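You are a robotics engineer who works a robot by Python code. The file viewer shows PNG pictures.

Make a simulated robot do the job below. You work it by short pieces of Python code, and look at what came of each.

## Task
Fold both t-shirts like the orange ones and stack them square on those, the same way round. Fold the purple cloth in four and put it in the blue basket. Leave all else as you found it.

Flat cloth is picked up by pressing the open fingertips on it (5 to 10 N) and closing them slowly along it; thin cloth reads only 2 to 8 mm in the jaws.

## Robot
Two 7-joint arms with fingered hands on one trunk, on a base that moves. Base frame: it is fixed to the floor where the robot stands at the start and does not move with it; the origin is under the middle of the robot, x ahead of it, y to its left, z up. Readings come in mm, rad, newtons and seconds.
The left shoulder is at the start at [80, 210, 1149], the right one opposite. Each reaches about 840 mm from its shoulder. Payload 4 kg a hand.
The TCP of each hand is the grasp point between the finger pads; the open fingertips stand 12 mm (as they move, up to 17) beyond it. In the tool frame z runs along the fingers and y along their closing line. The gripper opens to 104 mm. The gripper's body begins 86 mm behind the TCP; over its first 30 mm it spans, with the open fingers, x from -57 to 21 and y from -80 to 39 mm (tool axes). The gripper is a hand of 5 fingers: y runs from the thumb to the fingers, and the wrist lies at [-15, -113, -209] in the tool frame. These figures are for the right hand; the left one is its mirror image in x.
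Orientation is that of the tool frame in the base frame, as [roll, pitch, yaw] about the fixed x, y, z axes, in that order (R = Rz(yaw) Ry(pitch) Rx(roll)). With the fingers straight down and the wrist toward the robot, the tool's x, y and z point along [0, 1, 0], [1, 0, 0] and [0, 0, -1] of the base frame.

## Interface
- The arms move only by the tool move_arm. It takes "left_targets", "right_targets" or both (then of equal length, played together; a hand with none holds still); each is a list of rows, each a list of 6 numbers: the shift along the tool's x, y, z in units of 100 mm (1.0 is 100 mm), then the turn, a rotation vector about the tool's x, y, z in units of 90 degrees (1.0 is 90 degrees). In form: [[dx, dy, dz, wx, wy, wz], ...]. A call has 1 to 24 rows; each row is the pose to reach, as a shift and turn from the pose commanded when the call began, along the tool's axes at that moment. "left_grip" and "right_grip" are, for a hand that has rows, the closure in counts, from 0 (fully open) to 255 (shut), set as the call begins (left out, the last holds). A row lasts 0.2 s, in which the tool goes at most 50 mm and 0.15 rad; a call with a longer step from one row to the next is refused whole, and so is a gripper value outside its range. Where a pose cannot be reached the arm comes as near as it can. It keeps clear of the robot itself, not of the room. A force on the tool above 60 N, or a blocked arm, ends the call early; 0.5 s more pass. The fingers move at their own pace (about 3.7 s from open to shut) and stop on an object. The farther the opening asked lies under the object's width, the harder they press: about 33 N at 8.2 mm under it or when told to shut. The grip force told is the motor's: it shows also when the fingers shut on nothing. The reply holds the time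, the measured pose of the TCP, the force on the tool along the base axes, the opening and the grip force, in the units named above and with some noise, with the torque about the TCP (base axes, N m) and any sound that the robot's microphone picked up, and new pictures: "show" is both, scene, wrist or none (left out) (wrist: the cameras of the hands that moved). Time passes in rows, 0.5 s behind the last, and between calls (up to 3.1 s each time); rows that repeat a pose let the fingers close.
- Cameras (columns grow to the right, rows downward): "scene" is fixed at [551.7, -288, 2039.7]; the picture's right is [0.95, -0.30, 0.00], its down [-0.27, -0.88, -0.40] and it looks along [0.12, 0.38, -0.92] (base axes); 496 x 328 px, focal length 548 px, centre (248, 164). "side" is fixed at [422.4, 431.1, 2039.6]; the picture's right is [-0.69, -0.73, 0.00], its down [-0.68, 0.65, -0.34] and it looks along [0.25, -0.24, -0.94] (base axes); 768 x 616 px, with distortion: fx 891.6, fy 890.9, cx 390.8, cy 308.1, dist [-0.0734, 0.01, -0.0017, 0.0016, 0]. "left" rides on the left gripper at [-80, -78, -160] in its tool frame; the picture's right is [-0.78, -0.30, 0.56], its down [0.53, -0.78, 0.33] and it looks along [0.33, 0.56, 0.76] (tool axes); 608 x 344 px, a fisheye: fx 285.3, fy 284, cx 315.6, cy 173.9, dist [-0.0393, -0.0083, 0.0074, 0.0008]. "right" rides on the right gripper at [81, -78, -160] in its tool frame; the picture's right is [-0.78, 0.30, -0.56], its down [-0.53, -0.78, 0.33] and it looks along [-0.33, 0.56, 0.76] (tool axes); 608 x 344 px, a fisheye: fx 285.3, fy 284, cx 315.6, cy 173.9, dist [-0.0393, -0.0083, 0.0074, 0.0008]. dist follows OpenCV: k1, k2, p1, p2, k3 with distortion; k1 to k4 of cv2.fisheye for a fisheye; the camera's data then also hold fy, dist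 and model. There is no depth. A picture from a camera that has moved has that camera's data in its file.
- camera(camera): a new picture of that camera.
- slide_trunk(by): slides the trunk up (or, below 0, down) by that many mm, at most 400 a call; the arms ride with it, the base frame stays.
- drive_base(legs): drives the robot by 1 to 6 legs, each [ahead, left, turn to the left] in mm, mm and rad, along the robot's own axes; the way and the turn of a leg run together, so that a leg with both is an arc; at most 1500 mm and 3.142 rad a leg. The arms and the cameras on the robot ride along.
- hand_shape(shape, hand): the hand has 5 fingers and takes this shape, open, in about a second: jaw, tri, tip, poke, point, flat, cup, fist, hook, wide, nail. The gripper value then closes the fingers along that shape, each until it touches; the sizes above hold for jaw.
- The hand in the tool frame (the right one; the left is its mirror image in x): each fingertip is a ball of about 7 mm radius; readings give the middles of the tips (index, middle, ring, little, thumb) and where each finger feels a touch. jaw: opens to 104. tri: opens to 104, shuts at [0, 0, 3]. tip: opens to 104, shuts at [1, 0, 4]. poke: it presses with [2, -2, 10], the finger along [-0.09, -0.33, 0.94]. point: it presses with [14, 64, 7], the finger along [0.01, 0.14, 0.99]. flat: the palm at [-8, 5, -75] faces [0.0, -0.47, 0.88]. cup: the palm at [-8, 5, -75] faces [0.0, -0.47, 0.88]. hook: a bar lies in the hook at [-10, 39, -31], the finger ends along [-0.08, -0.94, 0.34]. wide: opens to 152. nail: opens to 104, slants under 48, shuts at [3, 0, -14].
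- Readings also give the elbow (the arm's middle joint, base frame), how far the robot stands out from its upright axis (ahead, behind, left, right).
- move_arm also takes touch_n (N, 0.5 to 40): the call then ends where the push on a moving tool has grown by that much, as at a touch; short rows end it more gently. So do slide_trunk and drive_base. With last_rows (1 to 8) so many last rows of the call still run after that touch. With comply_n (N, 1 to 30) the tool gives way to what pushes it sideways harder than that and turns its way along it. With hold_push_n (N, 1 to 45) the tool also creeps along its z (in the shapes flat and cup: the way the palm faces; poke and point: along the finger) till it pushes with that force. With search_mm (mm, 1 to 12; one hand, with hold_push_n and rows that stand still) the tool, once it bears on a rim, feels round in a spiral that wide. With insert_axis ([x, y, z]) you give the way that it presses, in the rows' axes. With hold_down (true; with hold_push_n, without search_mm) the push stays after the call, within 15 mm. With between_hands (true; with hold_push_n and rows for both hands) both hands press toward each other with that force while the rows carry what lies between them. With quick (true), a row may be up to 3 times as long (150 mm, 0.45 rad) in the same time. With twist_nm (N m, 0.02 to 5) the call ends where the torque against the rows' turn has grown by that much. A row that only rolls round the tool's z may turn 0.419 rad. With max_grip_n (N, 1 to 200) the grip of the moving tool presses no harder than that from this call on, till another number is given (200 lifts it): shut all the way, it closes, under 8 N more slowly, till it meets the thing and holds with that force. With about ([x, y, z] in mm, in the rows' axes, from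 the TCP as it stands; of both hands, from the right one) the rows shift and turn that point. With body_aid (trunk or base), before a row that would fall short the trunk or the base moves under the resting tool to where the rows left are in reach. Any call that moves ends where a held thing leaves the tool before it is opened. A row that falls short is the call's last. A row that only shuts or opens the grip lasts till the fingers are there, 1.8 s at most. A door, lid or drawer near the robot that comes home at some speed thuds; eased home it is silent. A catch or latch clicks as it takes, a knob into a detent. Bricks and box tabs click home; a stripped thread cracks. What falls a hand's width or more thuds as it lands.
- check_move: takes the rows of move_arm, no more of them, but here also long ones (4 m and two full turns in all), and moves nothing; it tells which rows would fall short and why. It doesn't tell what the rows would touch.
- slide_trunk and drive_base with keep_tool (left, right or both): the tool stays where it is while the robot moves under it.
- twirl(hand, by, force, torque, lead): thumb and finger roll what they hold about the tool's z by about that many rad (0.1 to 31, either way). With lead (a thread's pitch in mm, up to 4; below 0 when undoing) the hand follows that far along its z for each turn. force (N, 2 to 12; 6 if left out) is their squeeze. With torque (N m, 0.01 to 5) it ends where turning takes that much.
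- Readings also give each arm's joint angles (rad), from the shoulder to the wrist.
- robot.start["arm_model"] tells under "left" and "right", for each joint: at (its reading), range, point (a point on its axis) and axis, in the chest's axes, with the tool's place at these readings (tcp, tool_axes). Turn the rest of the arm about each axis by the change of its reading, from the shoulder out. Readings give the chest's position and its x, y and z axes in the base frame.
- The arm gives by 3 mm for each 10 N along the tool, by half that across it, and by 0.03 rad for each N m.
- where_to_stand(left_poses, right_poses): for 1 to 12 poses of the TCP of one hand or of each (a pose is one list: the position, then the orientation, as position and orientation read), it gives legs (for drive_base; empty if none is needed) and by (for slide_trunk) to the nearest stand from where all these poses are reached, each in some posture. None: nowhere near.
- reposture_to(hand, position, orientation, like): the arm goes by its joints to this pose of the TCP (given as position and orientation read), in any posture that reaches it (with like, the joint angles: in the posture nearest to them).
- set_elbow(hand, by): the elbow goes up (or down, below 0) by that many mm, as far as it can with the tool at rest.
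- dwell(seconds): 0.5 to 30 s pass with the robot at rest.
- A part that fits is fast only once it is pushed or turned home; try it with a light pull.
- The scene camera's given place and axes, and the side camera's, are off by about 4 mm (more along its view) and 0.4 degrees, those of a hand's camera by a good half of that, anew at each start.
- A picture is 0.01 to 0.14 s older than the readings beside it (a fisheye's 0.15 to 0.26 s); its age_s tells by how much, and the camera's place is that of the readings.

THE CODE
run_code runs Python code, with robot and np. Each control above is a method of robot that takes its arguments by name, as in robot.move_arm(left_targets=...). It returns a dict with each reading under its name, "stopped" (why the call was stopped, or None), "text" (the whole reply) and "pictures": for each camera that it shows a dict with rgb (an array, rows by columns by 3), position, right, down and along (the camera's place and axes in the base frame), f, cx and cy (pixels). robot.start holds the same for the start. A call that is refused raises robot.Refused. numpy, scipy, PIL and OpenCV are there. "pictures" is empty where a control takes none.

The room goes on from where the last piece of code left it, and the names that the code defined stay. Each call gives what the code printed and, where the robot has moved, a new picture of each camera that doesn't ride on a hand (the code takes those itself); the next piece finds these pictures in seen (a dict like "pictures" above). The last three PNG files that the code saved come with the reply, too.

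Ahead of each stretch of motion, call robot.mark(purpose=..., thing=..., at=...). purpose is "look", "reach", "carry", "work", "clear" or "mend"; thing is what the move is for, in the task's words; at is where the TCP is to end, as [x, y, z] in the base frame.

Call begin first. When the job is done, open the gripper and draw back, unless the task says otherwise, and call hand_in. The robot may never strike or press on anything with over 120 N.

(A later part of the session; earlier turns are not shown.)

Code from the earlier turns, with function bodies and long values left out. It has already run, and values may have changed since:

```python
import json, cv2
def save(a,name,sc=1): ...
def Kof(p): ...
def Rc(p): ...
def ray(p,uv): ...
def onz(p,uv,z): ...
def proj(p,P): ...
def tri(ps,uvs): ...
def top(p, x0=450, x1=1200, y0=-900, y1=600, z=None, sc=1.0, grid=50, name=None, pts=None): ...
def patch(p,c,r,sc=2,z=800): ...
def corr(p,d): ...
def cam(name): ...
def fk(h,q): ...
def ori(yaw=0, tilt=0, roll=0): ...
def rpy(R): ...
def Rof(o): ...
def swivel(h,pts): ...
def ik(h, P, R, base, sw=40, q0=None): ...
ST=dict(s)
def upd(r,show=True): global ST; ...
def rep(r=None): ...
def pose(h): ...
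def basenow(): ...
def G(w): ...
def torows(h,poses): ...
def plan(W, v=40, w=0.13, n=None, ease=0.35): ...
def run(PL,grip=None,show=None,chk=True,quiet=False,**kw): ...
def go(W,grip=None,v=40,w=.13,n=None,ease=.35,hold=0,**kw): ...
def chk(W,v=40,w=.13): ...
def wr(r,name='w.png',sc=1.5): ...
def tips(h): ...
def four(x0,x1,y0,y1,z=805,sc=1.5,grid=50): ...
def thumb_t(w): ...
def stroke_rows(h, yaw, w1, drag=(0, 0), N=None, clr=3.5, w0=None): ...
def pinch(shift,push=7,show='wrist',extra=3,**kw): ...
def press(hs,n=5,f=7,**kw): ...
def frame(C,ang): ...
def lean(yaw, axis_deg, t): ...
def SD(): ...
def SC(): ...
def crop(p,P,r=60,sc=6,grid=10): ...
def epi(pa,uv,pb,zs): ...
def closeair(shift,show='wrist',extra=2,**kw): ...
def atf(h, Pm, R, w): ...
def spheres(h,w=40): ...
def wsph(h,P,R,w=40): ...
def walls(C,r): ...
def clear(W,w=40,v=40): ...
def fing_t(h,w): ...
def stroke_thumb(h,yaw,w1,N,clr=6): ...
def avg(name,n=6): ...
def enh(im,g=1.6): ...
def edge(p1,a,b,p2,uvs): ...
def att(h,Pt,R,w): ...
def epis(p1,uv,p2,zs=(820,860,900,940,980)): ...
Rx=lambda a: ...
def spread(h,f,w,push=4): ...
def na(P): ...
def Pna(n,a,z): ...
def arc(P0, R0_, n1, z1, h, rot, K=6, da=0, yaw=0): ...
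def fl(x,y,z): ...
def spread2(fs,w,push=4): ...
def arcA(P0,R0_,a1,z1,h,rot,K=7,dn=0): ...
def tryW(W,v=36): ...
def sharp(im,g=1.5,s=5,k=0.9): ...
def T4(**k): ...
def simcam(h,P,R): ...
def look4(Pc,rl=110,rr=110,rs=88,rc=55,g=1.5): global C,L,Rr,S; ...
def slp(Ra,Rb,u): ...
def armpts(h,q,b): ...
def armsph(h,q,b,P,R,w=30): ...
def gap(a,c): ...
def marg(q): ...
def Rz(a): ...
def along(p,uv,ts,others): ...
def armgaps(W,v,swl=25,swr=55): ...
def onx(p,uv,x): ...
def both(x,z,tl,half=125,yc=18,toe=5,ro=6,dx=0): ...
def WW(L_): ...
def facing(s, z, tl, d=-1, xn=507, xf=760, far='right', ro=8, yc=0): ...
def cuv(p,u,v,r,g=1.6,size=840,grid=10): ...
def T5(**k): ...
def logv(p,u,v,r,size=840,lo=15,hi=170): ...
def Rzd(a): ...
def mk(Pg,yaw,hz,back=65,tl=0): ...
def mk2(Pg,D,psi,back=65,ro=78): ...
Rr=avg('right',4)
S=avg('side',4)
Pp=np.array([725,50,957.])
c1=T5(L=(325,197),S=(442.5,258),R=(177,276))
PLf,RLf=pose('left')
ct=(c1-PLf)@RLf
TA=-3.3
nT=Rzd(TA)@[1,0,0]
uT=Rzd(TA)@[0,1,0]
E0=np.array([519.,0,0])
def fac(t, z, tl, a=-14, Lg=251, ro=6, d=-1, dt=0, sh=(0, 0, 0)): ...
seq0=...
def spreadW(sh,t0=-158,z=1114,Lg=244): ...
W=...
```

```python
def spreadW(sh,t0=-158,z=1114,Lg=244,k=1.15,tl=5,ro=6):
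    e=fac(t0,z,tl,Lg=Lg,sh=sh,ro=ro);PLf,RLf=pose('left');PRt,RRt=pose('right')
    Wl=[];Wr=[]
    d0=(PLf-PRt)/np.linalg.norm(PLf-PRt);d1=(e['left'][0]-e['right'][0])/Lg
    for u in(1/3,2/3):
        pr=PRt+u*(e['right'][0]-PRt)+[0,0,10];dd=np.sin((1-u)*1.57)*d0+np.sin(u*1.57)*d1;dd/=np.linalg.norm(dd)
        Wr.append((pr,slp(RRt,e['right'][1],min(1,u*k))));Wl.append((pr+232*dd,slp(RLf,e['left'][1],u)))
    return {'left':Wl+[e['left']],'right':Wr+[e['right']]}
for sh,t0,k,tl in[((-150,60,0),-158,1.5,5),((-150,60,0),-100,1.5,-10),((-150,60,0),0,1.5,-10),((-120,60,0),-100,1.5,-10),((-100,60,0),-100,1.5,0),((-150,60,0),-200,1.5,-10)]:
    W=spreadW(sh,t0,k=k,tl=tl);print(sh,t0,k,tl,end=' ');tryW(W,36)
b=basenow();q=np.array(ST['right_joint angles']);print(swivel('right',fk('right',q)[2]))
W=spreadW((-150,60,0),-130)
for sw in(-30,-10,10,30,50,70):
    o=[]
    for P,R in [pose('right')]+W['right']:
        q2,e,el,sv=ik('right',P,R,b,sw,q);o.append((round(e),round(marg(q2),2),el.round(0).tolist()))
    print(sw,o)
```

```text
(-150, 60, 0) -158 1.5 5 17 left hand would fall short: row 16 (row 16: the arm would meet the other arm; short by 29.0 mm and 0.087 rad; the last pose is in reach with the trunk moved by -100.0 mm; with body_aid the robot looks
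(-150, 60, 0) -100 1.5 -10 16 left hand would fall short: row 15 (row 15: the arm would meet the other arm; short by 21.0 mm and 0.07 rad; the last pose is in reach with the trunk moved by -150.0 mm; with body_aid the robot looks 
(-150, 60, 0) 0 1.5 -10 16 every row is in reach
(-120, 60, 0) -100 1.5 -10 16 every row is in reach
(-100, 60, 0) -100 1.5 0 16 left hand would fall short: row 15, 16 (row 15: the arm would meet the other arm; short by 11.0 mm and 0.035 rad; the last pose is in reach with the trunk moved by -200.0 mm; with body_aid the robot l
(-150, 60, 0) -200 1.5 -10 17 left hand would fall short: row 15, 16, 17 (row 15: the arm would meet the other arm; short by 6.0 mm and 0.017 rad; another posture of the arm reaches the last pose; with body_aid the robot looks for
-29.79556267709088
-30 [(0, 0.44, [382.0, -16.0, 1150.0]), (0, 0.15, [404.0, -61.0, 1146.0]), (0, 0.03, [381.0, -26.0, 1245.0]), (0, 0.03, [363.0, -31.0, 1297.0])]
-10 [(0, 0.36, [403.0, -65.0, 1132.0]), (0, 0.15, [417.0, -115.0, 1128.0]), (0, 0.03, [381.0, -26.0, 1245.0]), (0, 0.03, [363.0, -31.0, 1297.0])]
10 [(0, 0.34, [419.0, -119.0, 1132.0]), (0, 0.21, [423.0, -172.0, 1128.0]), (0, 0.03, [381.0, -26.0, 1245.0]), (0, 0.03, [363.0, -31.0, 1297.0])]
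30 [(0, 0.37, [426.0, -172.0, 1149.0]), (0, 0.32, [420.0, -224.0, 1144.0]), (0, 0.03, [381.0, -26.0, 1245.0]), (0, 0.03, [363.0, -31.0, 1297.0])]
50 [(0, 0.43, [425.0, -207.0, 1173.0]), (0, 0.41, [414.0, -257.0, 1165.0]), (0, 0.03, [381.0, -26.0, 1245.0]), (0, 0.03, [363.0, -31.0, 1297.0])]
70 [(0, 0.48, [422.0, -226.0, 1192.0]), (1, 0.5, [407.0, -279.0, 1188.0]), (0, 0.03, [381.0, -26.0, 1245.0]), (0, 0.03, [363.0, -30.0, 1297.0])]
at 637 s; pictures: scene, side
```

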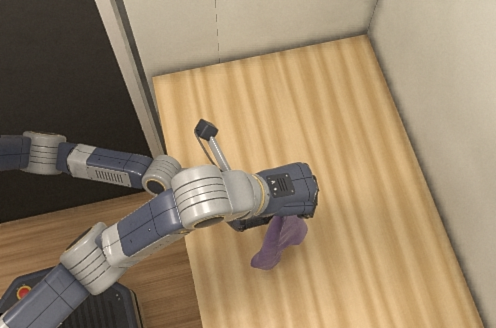

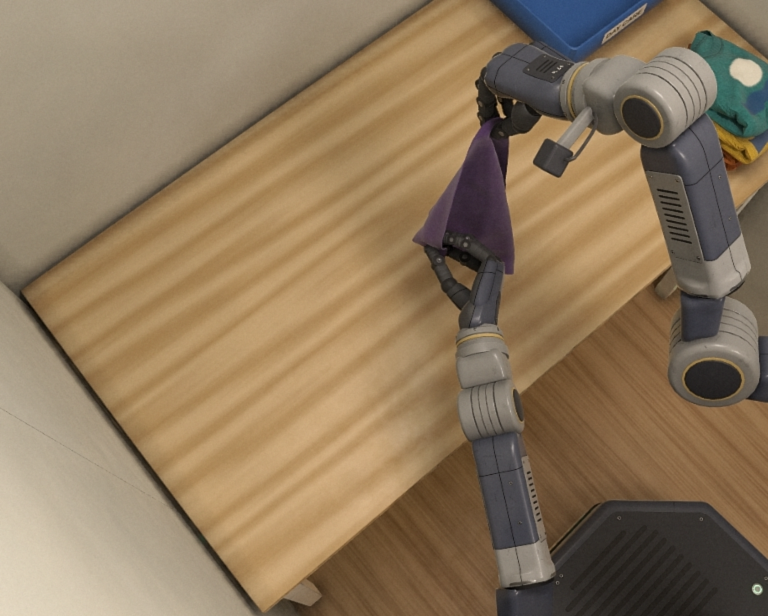

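```python
q=np.array(ST['right_joint angles']);b=basenow();o=np.array([b[0],b[1],b[3]])
PLf,RLf=pose('left');PRt,RRt=pose('right')
for P,R,sw in[(PRt,RRt,55),(np.array([705,-10,1160.]),ori(25,5,5),55),(np.array([700,-10,1150.]),ori(40,0,5),60),(np.array([700,0,1150.]),ori(55,0,5),60)]:
    q2,e,el,sv=ik('right',P,R,b,sw,q);d=[]
    for u in np.linspace(0,1,9):
        p,r_,pts=fk('right',q+u*(q2-q));p=p+o;d.append((int(np.linalg.norm(p-PLf)),int(np.linalg.norm(p-(PRt+u*(P-PRt))))))
    print(q2.round(2),round(e),el.round(0),d)
```

```text
[ 0.12  1.64 -0.81  1.01  0.69 -1.54  0.64] 0 [ 423. -221. 1187.] [(250, 9), (285, 39), (310, 67), (325, 83), (328, 88), (320, 82), (302, 64), (277, 36), (246, 1)]
[ 0.23  1.63 -0.88  0.97  1.12 -1.43  0.21] 0 [ 415. -256. 1182.] [(250, 9), (285, 45), (309, 77), (320, 95), (317, 99), (302, 90), (277, 69), (245, 38), (213, 1)]
[ 0.21  1.7  -0.97  0.76  1.39 -1.45 -0.13] 0 [ 415. -249. 1206.] [(250, 9), (282, 48), (301, 80), (306, 96), (297, 98), (278, 87), (252, 65), (225, 34), (204, 1)]
[ 0.12  1.75 -0.99  0.53  1.55 -1.5  -0.49] 0 [ 419. -225. 1221.] [(250, 9), (274, 48), (286, 79), (285, 93), (273, 93), (252, 82), (230, 60), (211, 32), (201, 1)]
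at 637 s; pictures: none, as the robot has not moved
```

```python
robot.mark(purpose='work',thing='purple cloth',at=[597,-100,1114])
r=upd(robot.set_elbow(hand='right',by=-30));print(r['text'].split('\n')[0]);print(swivel('right',fk('right',np.array(ST['right_joint angles']))[2]))
```

```text
t 638.3 stopped None base [48.3, 39.7, 0.002] chest [54.5, 38.2, 1179.4]
  l [725.6, 50.9, 957.1] F [-1.5, 0.4, 2.0] w 0.0 g 15.7 el [272.0, 328.0, 926.0] q [0.41, 0.61, -0.97, 1.38, 0.89, -0.25, -1.84]
  r [722.3, -12.7, 1195.5] F [-0.2, 0.7, 1.0] w 0.0 g 15.4 el [399.0, -45.0, 1133.0] q [-0.42, 1.48, 0.26, 1.05, -0.4, -1.65, 0.08]
   {'stops so far': 1}
time_s: 638.3
-16.63374037388203
at 638 s; pictures: scene, side
```

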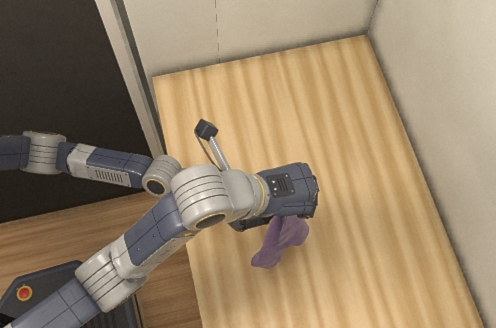

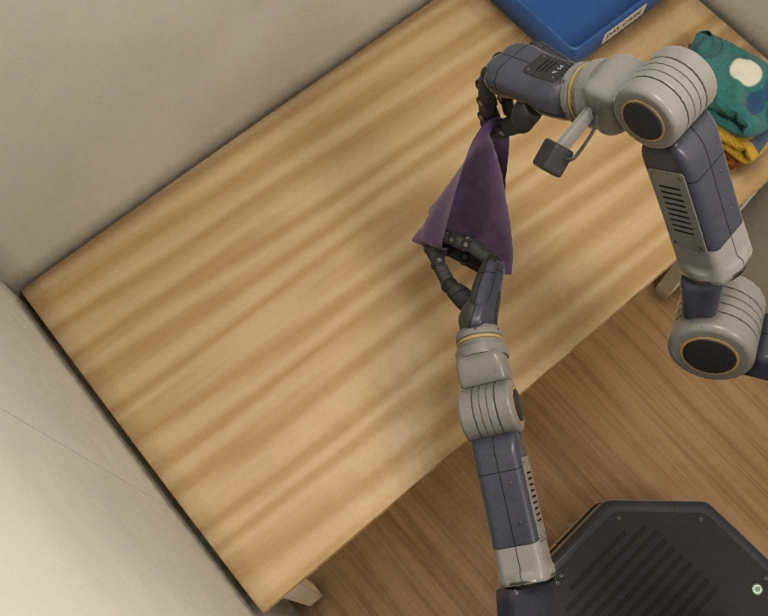

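```python
q=np.array(ST['right_joint angles']);b=basenow();o=np.array([b[0],b[1],b[3]])
PLf,RLf=pose('left');PRt,RRt=pose('right')
off=PRt-(fk('right',q)[0]+o);print(off)
for P,R,sw in[(np.array([700,10,1140.]),ori(25,5,5),15),(np.array([700,10,1140.]),ori(25,5,5),25),(np.array([700,20,1130.]),ori(40,0,5),30),(np.array([700,20,1130.]),ori(40,0,5),40)]:
    q2,e,el,sv=ik('right',P-off,R,b,sw,q);d=[]
    for u in np.linspace(0,1,9):
        p,r_,pts=fk('right',q+u*(q2-q));p=p+o+off;d.append((int(np.linalg.norm(p-PLf)),int(np.linalg.norm(p-(PRt+u*(P-PRt))))))
    print(q2.round(2),round(e),el.round(0),d)
for sh,t0,k,tl in[((-150,60,0),-158,1.5,5),((-150,60,0),-100,1.2,0)]:
    W=spreadW(sh,t0,k=k,tl=tl);print(sh,t0,k,tl,end=' ');tryW(W,36)
```

```text
[ 8.618  1.138 -4.554]
[-0.07  1.39 -0.25  1.06  0.47 -1.68  0.04] 0 [ 417. -156. 1106.] [(246, 0), (245, 7), (242, 13), (237, 16), (230, 17), (222, 15), (212, 12), (201, 7), (189, 1)]
[ 0.02  1.41 -0.42  1.06  0.63 -1.63  0.11] 0 [ 420. -184. 1115.] [(246, 0), (250, 12), (250, 21), (247, 26), (240, 28), (231, 26), (219, 20), (204, 11), (189, 1)]
[ 0.02  1.52 -0.5   0.83  0.87 -1.61 -0.15] 0 [ 425. -187. 1146.] [(246, 0), (247, 15), (245, 26), (239, 31), (230, 32), (218, 29), (205, 22), (191, 11), (177, 1)]
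[ 0.08  1.55 -0.66  0.83  1.03 -1.55 -0.11] 0 [ 424. -208. 1159.] [(246, 0), (252, 21), (253, 35), (249, 43), (240, 44), (226, 39), (211, 30), (194, 16), (177, 1)]
(-150, 60, 0) -158 1.5 5 17 every row is in reach
(-150, 60, 0) -100 1.2 0 14 every row is in reach
at 639 s; pictures: scene, side
```

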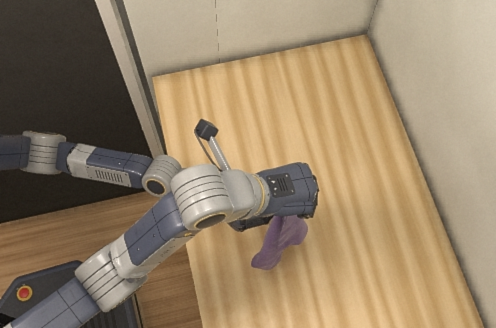

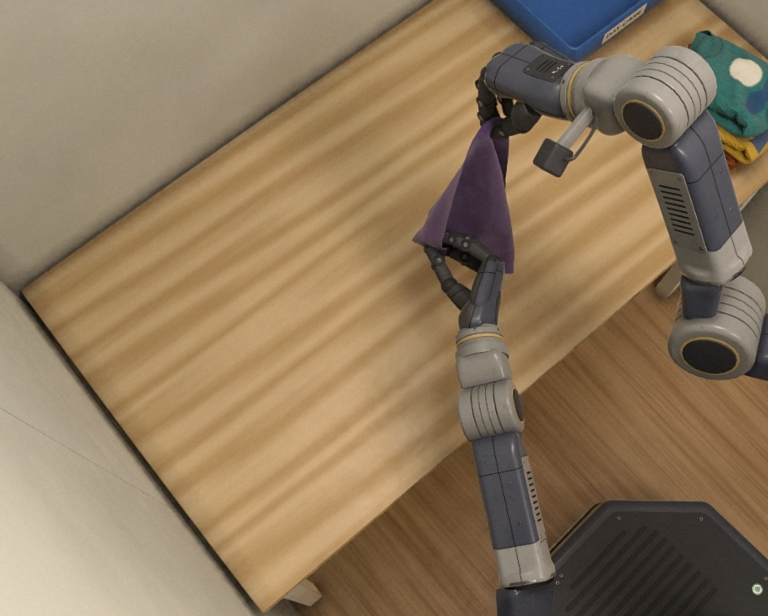

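```python
sh=(-155,60,0);tf=-140
W=spreadW(sh,tf-13,k=1.4,tl=5,Lg=243)
W2_=WW([fac(tf-s,z,tl,sh=sh) for s,z,tl in seq0[1:]])
tryW({h:W[h]+W2_[h] for h in W},40);tryW(W,34)
PL=plan(W,34);print([round(np.linalg.norm(a[0]-b_[0])) for a,b_ in zip(PL['left'],PL['right'])])
robot.mark(purpose='work',thing='purple cloth',at=W['right'][-1][0].round(0).tolist())
r=go(W,v=32,hold=1)
```

```text
36 every row is in reach
16 every row is in reach
[244, 241, 238, 235, 233, 232, 232, 231, 231, 231, 232, 232, 233, 235, 238, 243]
t 643.7 stopped None base [48.3, 39.7, 0.002] chest [54.1, 37.2, 1178.1]
  l [340.2, -91.4, 1112.5] F [-0.8, -0.6, 0.9] w 0.0 g 16.0 el [409.0, 209.0, 1073.0] q [-0.19, 1.26, -0.69, 1.88, 1.22, -1.77, 0.06]
  r [583.8, -105.9, 1114.4] F [-2.6, -0.9, 0.2] w 0.0 g 15.7 el [402.0, -296.0, 1139.0] q [0.39, 1.49, -0.68, 1.0, 1.52, -2.0, -0.8]
   {"left joints allow a turn about the tool's z of": [1.92, -1.222], "right joints allow a turn about the tool's z of": [2.269, -0.524], 'stops so far': 1}
at 644 s; pictures: scene, side
```

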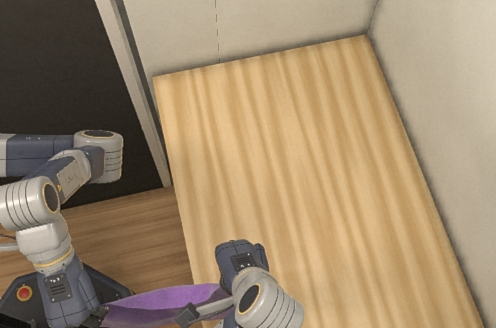

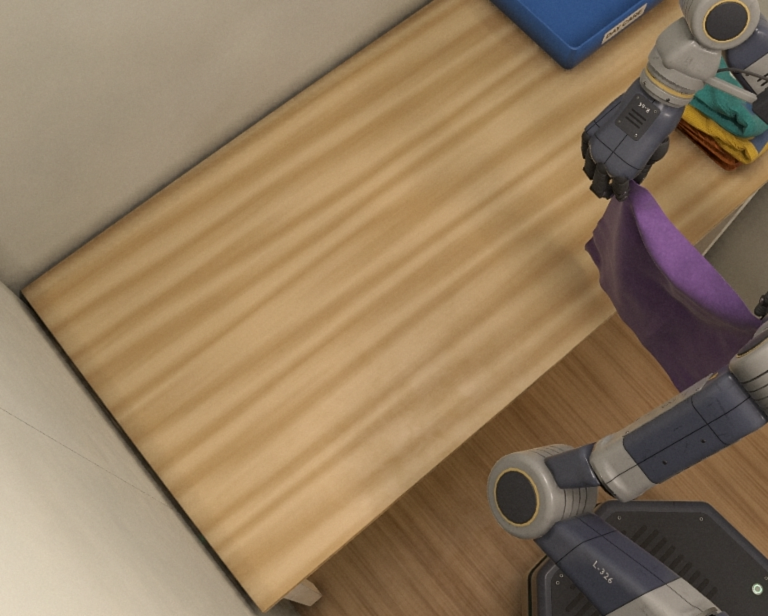

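```python
robot.mark(purpose='carry',thing='purple cloth',at=[739,-166,1114])
r=upd(robot.drive_base(legs=[[155,-60,0]]))
```

```text
t 646.1 stopped None base [200.3, -15.1, -0.002] chest [205.9, -23.3, 1178.0]
  l [492.8, -152.3, 1111.6] F [-1.2, 2.5, 0.6] w 0.0 g 16.2 el [560.0, 149.0, 1072.0] q [-0.19, 1.26, -0.69, 1.88, 1.22, -1.77, 0.06]
  r [735.7, -167.2, 1113.4] F [-2.6, 1.5, -1.4] w 0.0 g 16.3 el [552.0, -356.0, 1139.0] q [0.39, 1.49, -0.68, 1.0, 1.52, -2.0, -0.8]
   {'stops so far': 1}
at 646 s; pictures: scene, side
```

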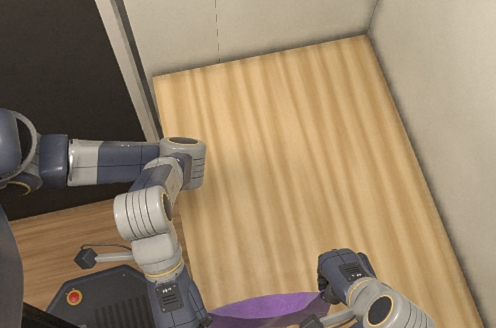

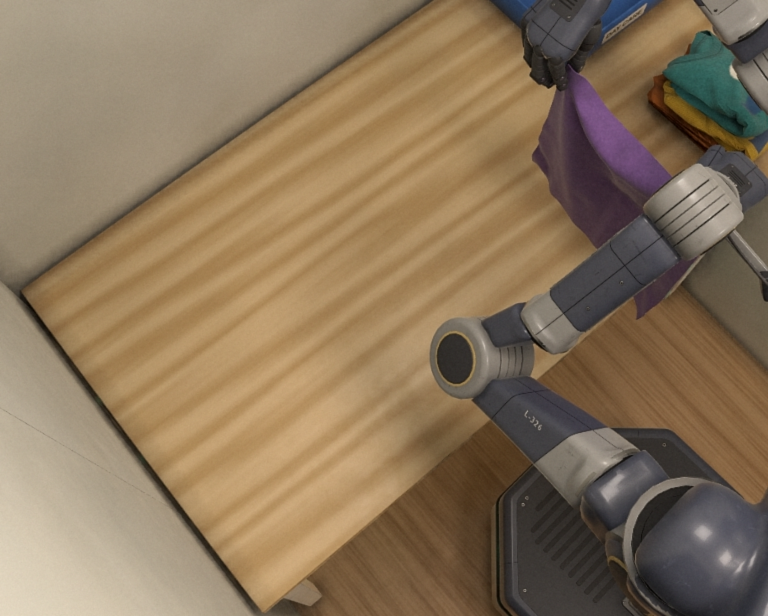

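```python
look4([620,-160,1000],rl=170,rr=170,rs=130,rc=80,g=1.5)
```

```text
at 648 s; pictures: t1.png, t2.png
```

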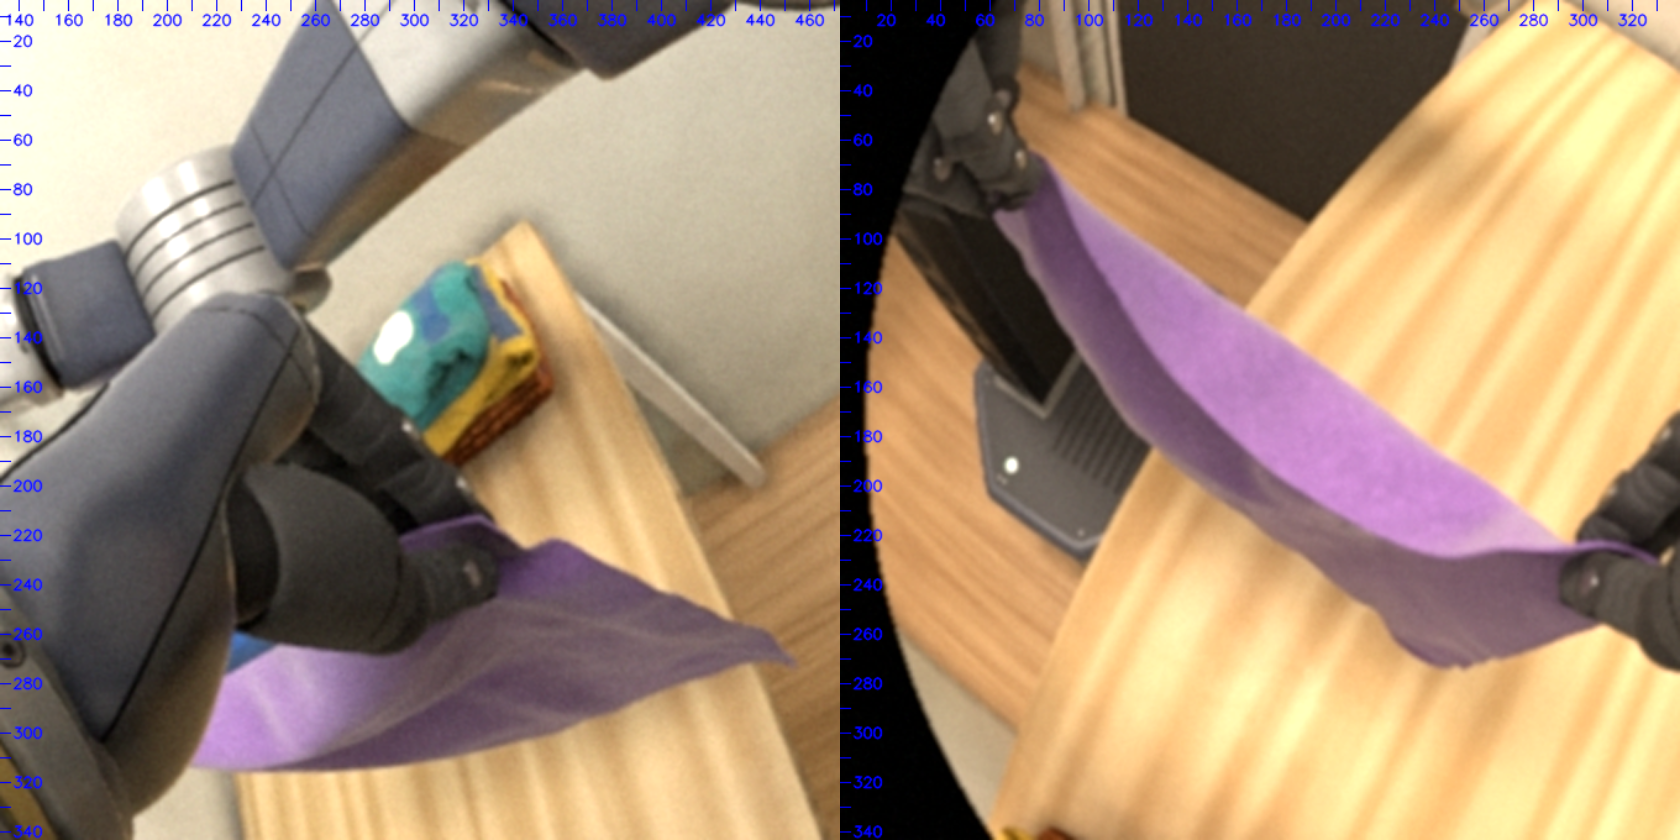

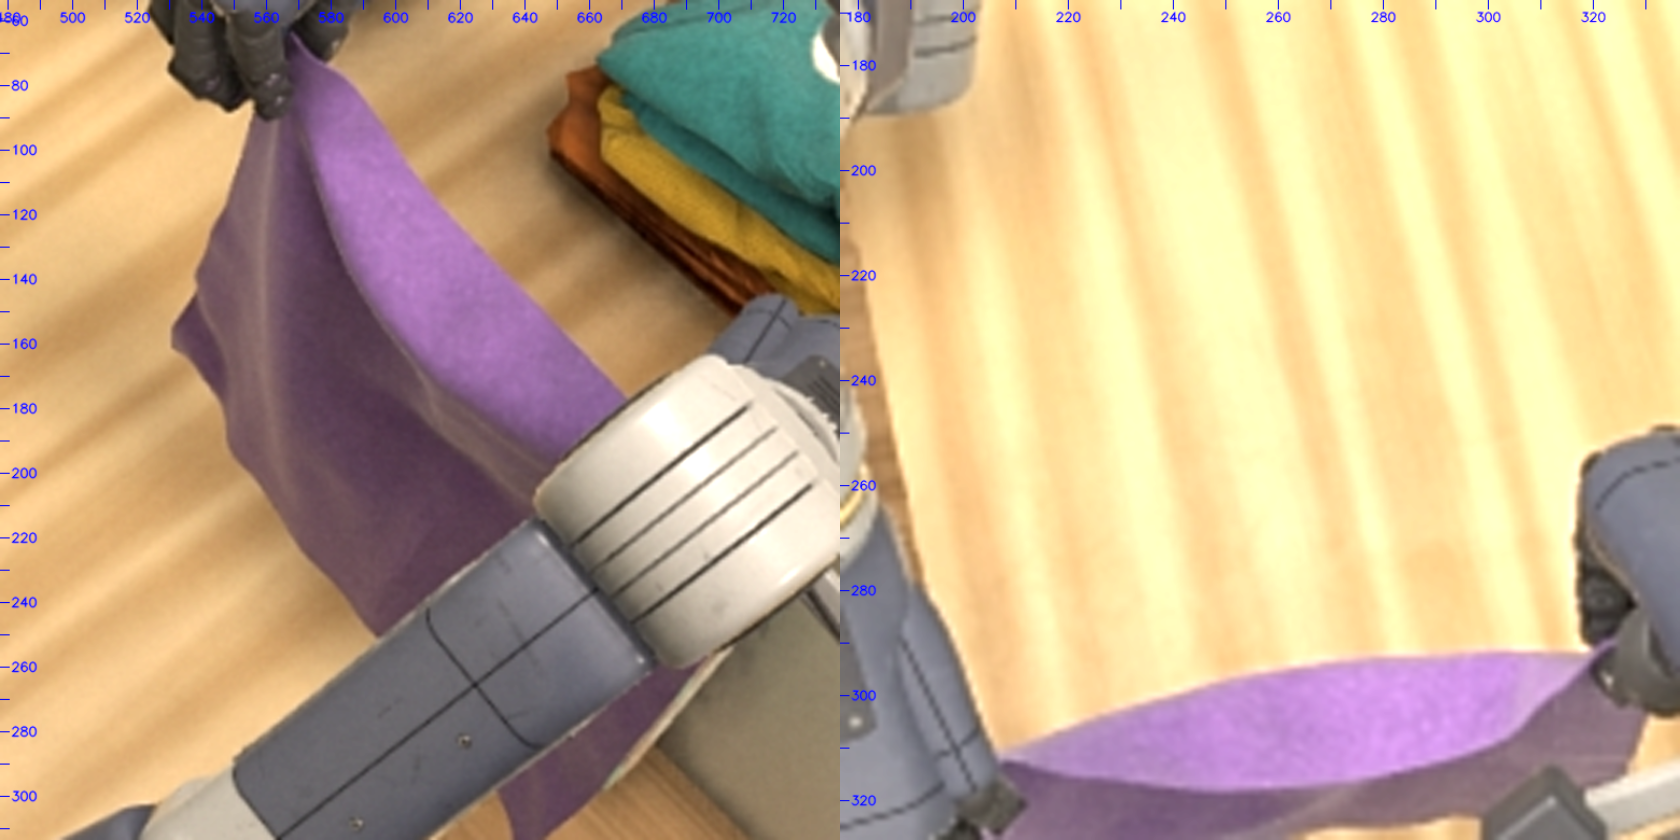

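```python
save(np.hstack([cuv(S,560,170,45,1.6),cuv(Rr,255,255,45,1.6)]),'t1.png')
bn=T5(L=(454,272),S=(637,318));bf=T5(S=(531,160),R=(252,274));T5(S=(531,160),R=(243,274));T5(S=(531,160),L=(200,310))
print(pose('left')[0],pose('right')[0])
tf=-100
W=WW([fac(tf-s,z,tl,Lg=253) for s,z,tl in seq0]);tryW(W,36);clear(W,10,36)
```

```text
{'L': (454, 272), 'S': (637, 318)} [ 481. -127.  825.] [1.3 1.3] to right grip 387.0 {'R': [116.0, 164.0], 'C': [189.0, 332.0]}
{'S': (531, 160), 'R': (252, 274)} [ 762. -191.  850.] [4.9 4.9] to right grip 266.0 {'L': [303.0, 312.0], 'C': [324.0, 320.0]}
{'S': (531, 160), 'R': (243, 274)} [ 757. -195.  842.] [1.9 1.9] to right grip 274.0 {'L': [307.0, 309.0], 'C': [322.0, 323.0]}
{'S': (531, 160), 'L': (200, 310)} [ 692. -118. 1086.] [44.5 44.5] to right grip 72.0 {'R': [269.0, 156.0], 'C': [290.0, 273.0]}
[ 492.8 -152.3 1111.6] [ 735.7 -167.2 1113.4]
23 every row is in reach
hand-hand [142, 144, 144, 144, 144, 144, 144, 144, 144, 144, 144, 144, 144, 144, 144, 144, 144, 144, 144, 144, 144, 144, 144] walls b/l/r [273. 245. 278.]
at 648 s; pictures: scene, side, t1.png
```

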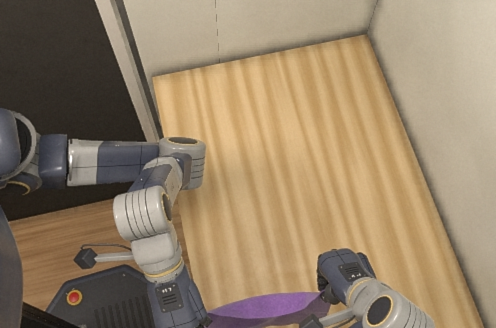

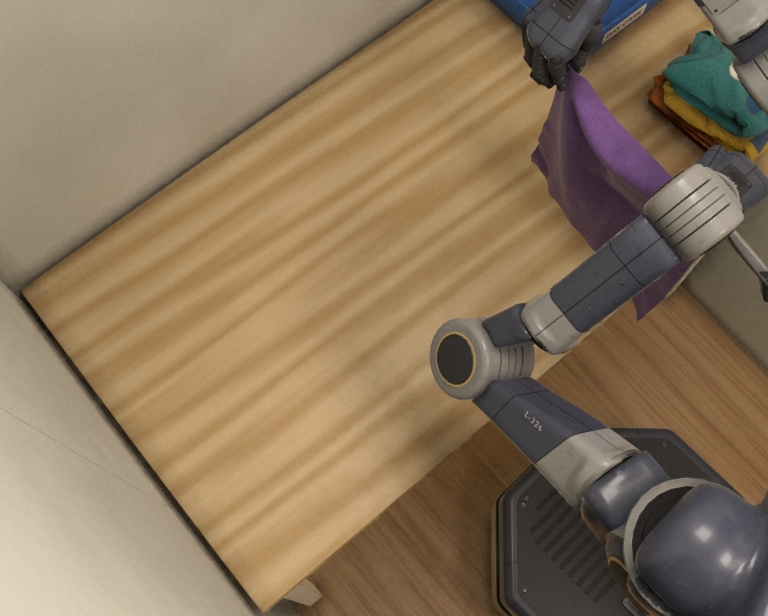

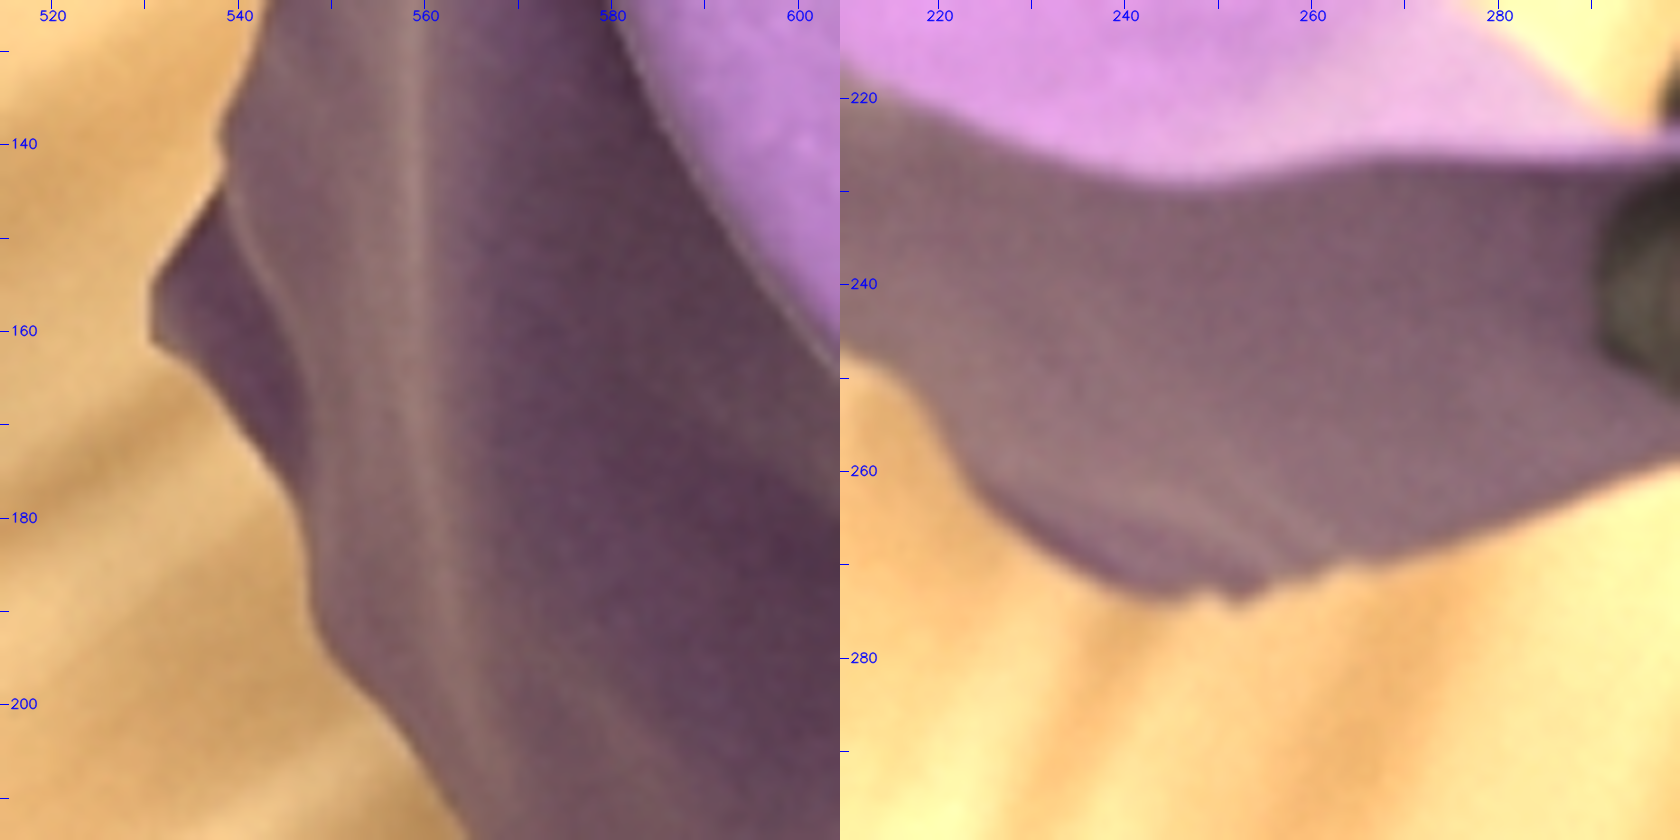

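```python
seqA=[(32,1086,8),(-22,1054,10),(-110,975,10),(-202,885,10)]
W=WW([fac(tf-s,z,tl,Lg=253) for s,z,tl in seqA]);tryW(W,28)
robot.mark(purpose='work',thing='purple cloth',at=W['right'][-1][0].round(0).tolist())
r=go(W,v=26,hold=1)
```

```text
13 every row is in reach
t 652.3 stopped None base [200.4, -15.1, -0.002] chest [204.0, -21.0, 1178.6]
  l [509.4, 103.0, 885.5] F [-0.9, 2.1, 0.4] w 0.0 g 15.6 el [269.0, 293.0, 897.0] q [1.5, 0.36, -1.41, 2.12, 1.26, -1.82, -1.16]
  r [762.1, 88.3, 885.2] F [-0.8, 1.1, 0.2] w 0.0 g 16.1 el [565.0, -187.0, 1092.0] q [-0.22, 1.31, -1.03, 0.52, 1.4, -1.35, -0.85]
   {"left joints allow a turn about the tool's z of": [3.665, -0.175], "right joints allow a turn about the tool's z of": [2.269, -0.175], 'stops so far': 1}
at 652 s; pictures: scene, side
```

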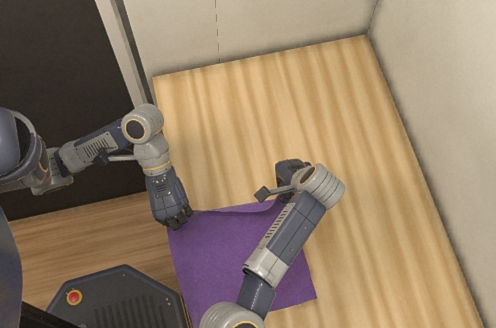

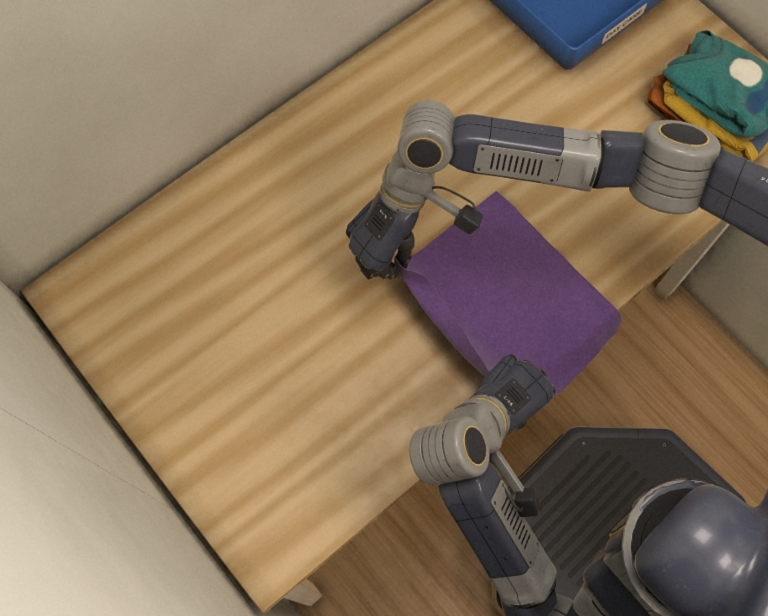

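```python
four(430,850,-200,180,z=803,sc=2)
```

```text
at 652 s; pictures: t1.png, t2.png
```

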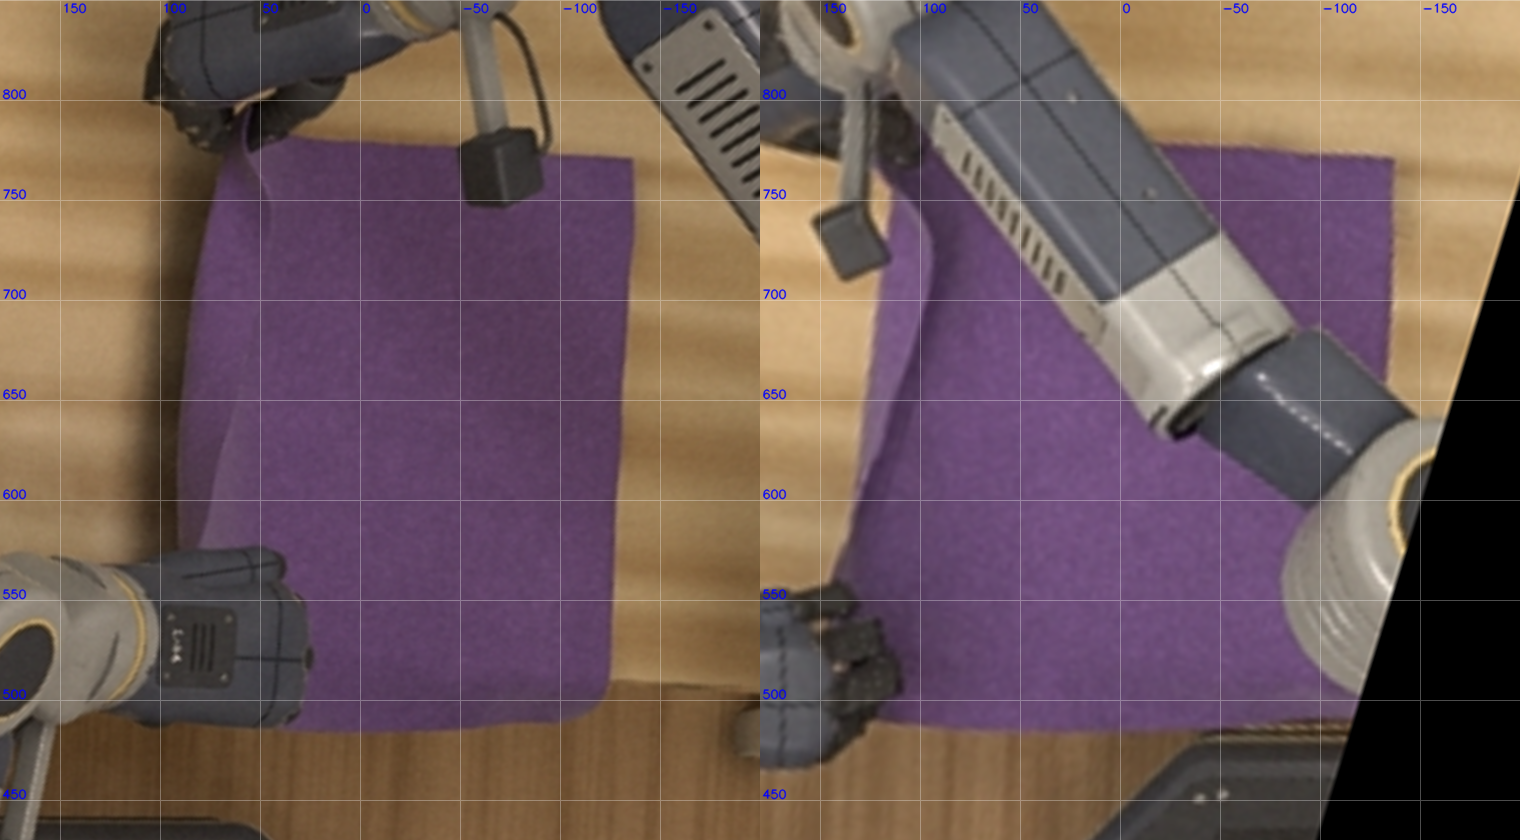

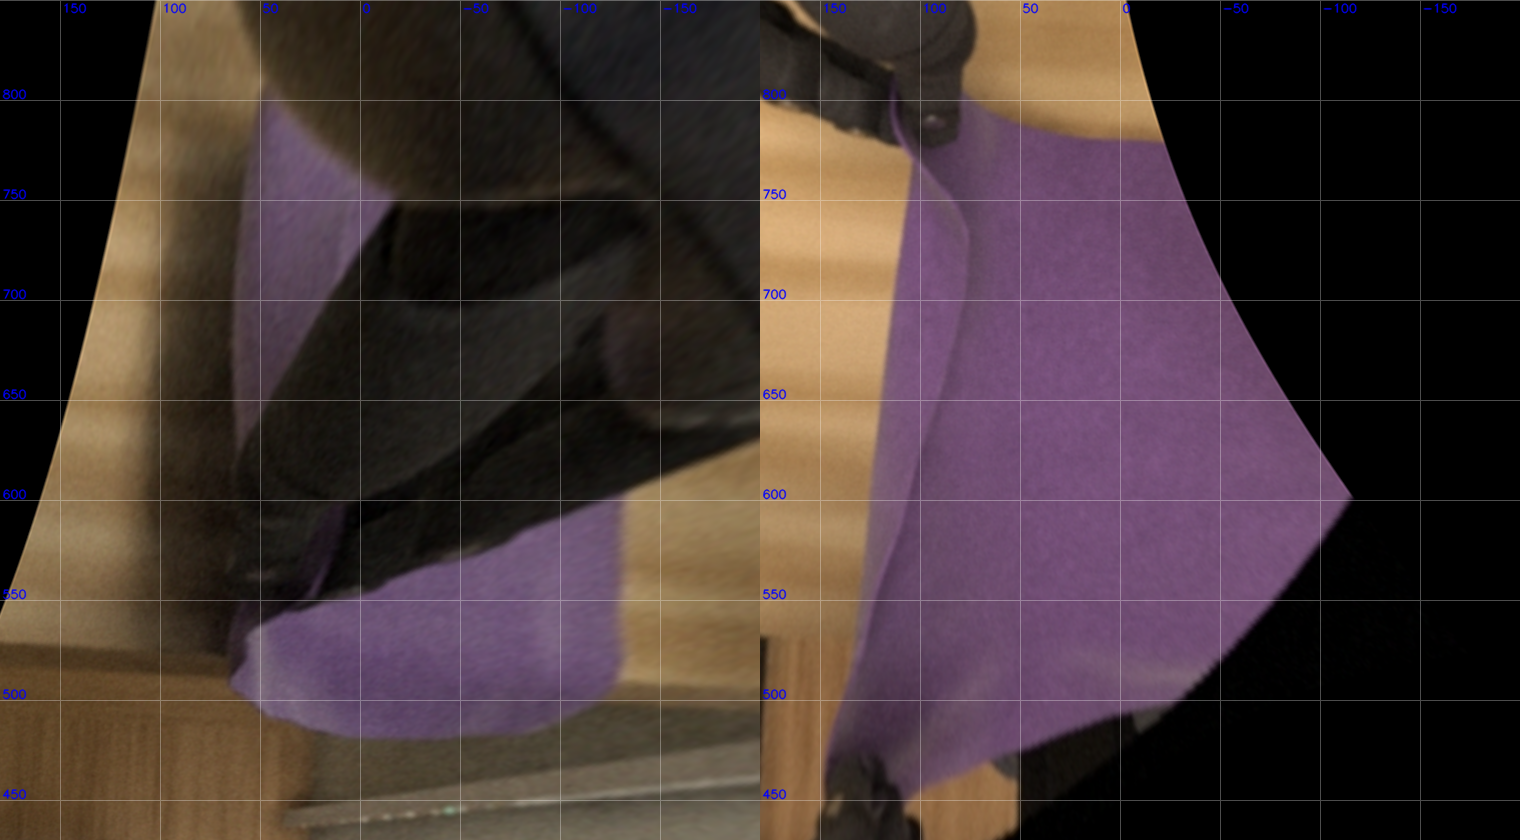

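```python
L=avg('left',4);Rr=avg('right',4);S=avg('side',4)
Pc=[495,-110,795]
save(np.hstack([cv2.resize(enh(crop(L,Pc,r=50,sc=8),1.5),(840,840)),cv2.resize(enh(crop(S,Pc,r=40,sc=10),1.6),(840,840))]),'t1.png')
tf=-123
seqB=[(-160,905,0),(-94,888,-13),(-52,846,-23),(-23,824,-27)]
W=WW([fac(tf-s,z,tl,Lg=253) for s,z,tl in seqB+[(15,840,-27),(35,880,-22)]]);tryW(W,24)
```

```text
14 every row is in reach
at 652 s; pictures: scene, side, t1.png
```

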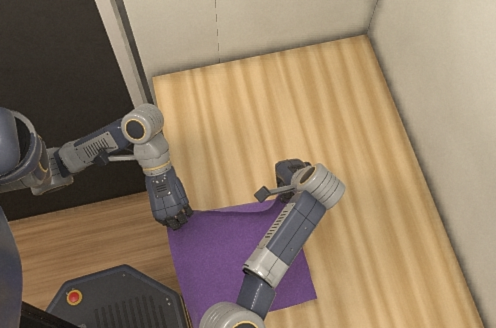

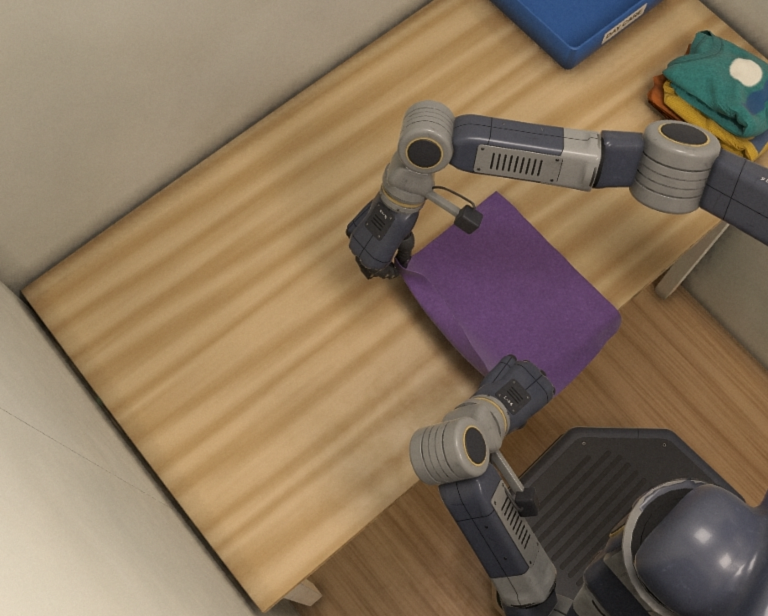

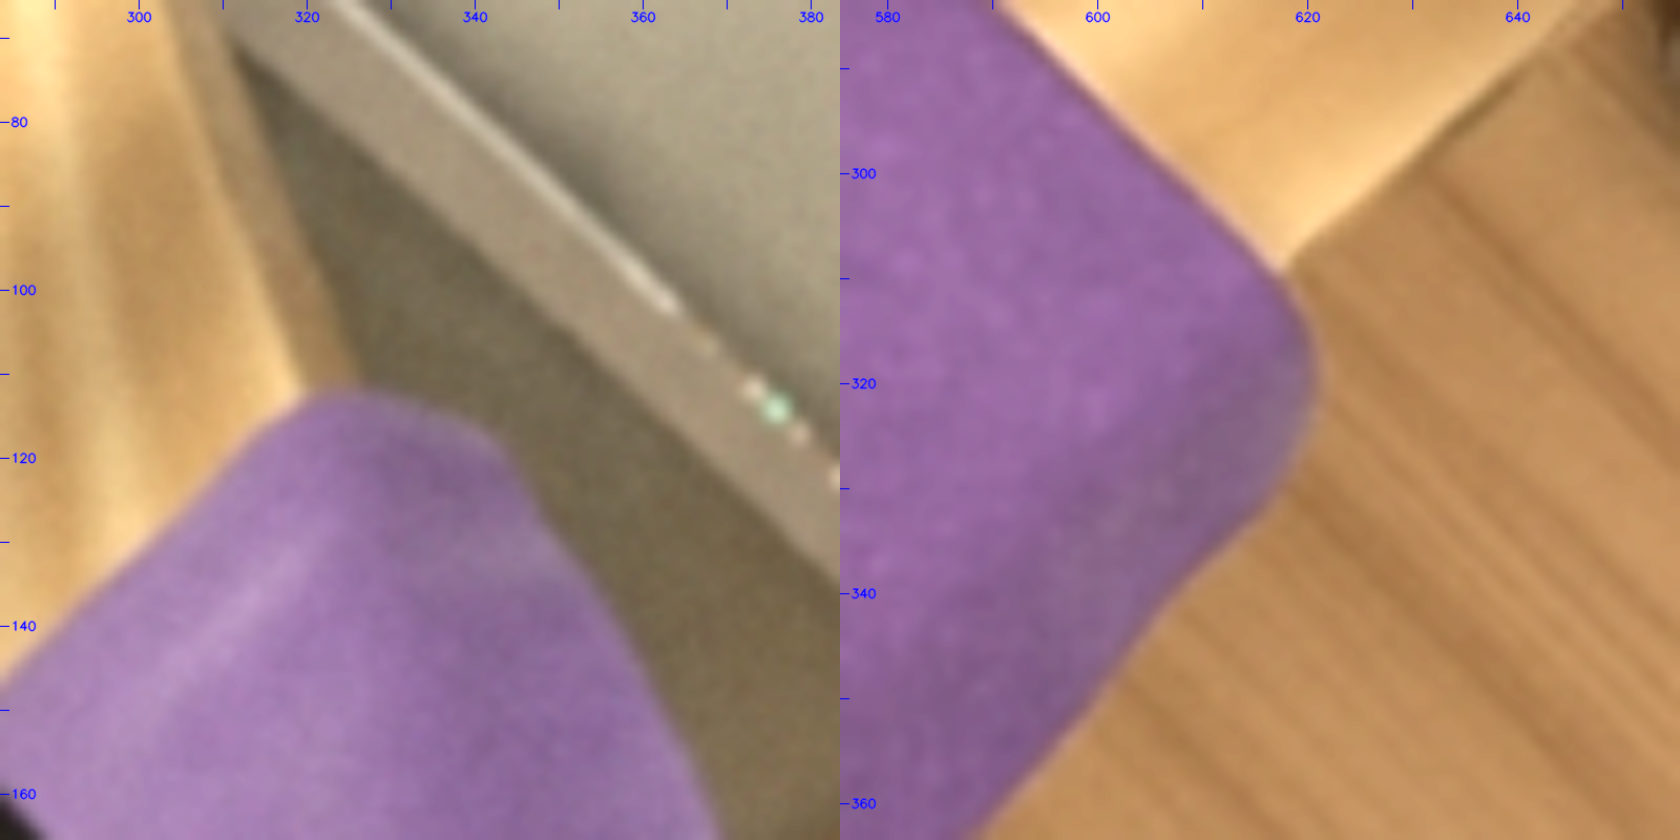

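```python
W=WW([fac(tf-s,z,tl,Lg=253) for s,z,tl in seqB])
robot.mark(purpose='work',thing='purple cloth',at=W['right'][-1][0].round(0).tolist())
r=go(W,v=24,hold=1)
```

```text
t 655.8 stopped None base [200.4, -15.1, -0.002] chest [204.2, -22.7, 1178.1]
  l [500.2, -99.2, 824.3] F [0.1, 0.2, 0.8] w 0.0 g 15.7 el [500.0, 195.0, 973.0] q [-0.06, 0.83, -1.33, 1.69, 0.76, -1.65, -0.14]
  r [752.0, -113.8, 824.7] F [-3.4, 0.3, 1.8] w 0.0 g 15.8 el [474.0, -335.0, 972.0] q [0.43, 0.86, -0.74, 0.74, 1.66, -1.51, -1.55]
   {"left joints allow a turn about the tool's z of": [1.745, -1.222], "right joints allow a turn about the tool's z of": [4.014, -0.524], 'stops so far': 1}
at 656 s; pictures: scene, side
```

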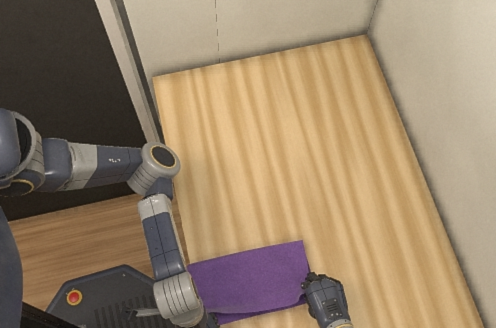

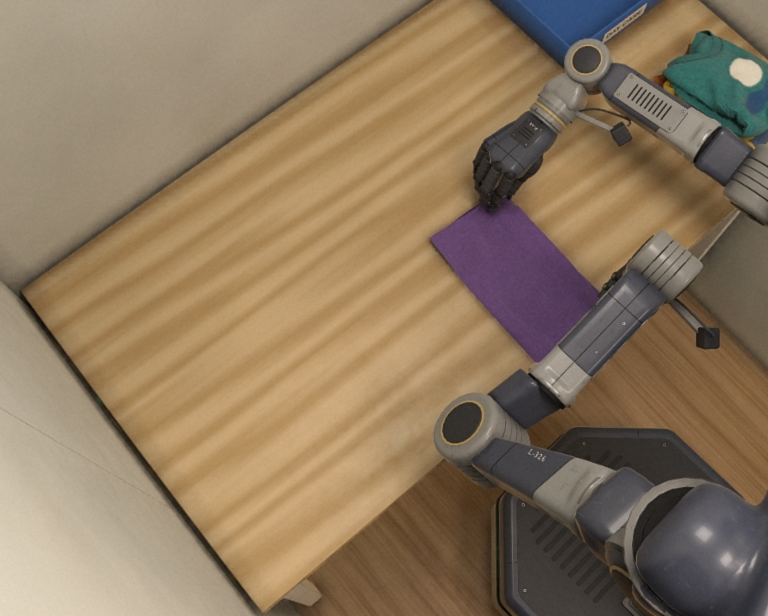

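```python
four(430,850,-220,100,z=805,sc=2)
save(np.hstack([cv2.resize(enh(cam('left')['rgb'],1.3),None,fx=1.4,fy=1.4),cv2.resize(enh(cam('right')['rgb'],1.3),None,fx=1.4,fy=1.4)]),'t3.png')
```

```text
at 656 s; pictures: t1.png, t2.png, t3.png
```

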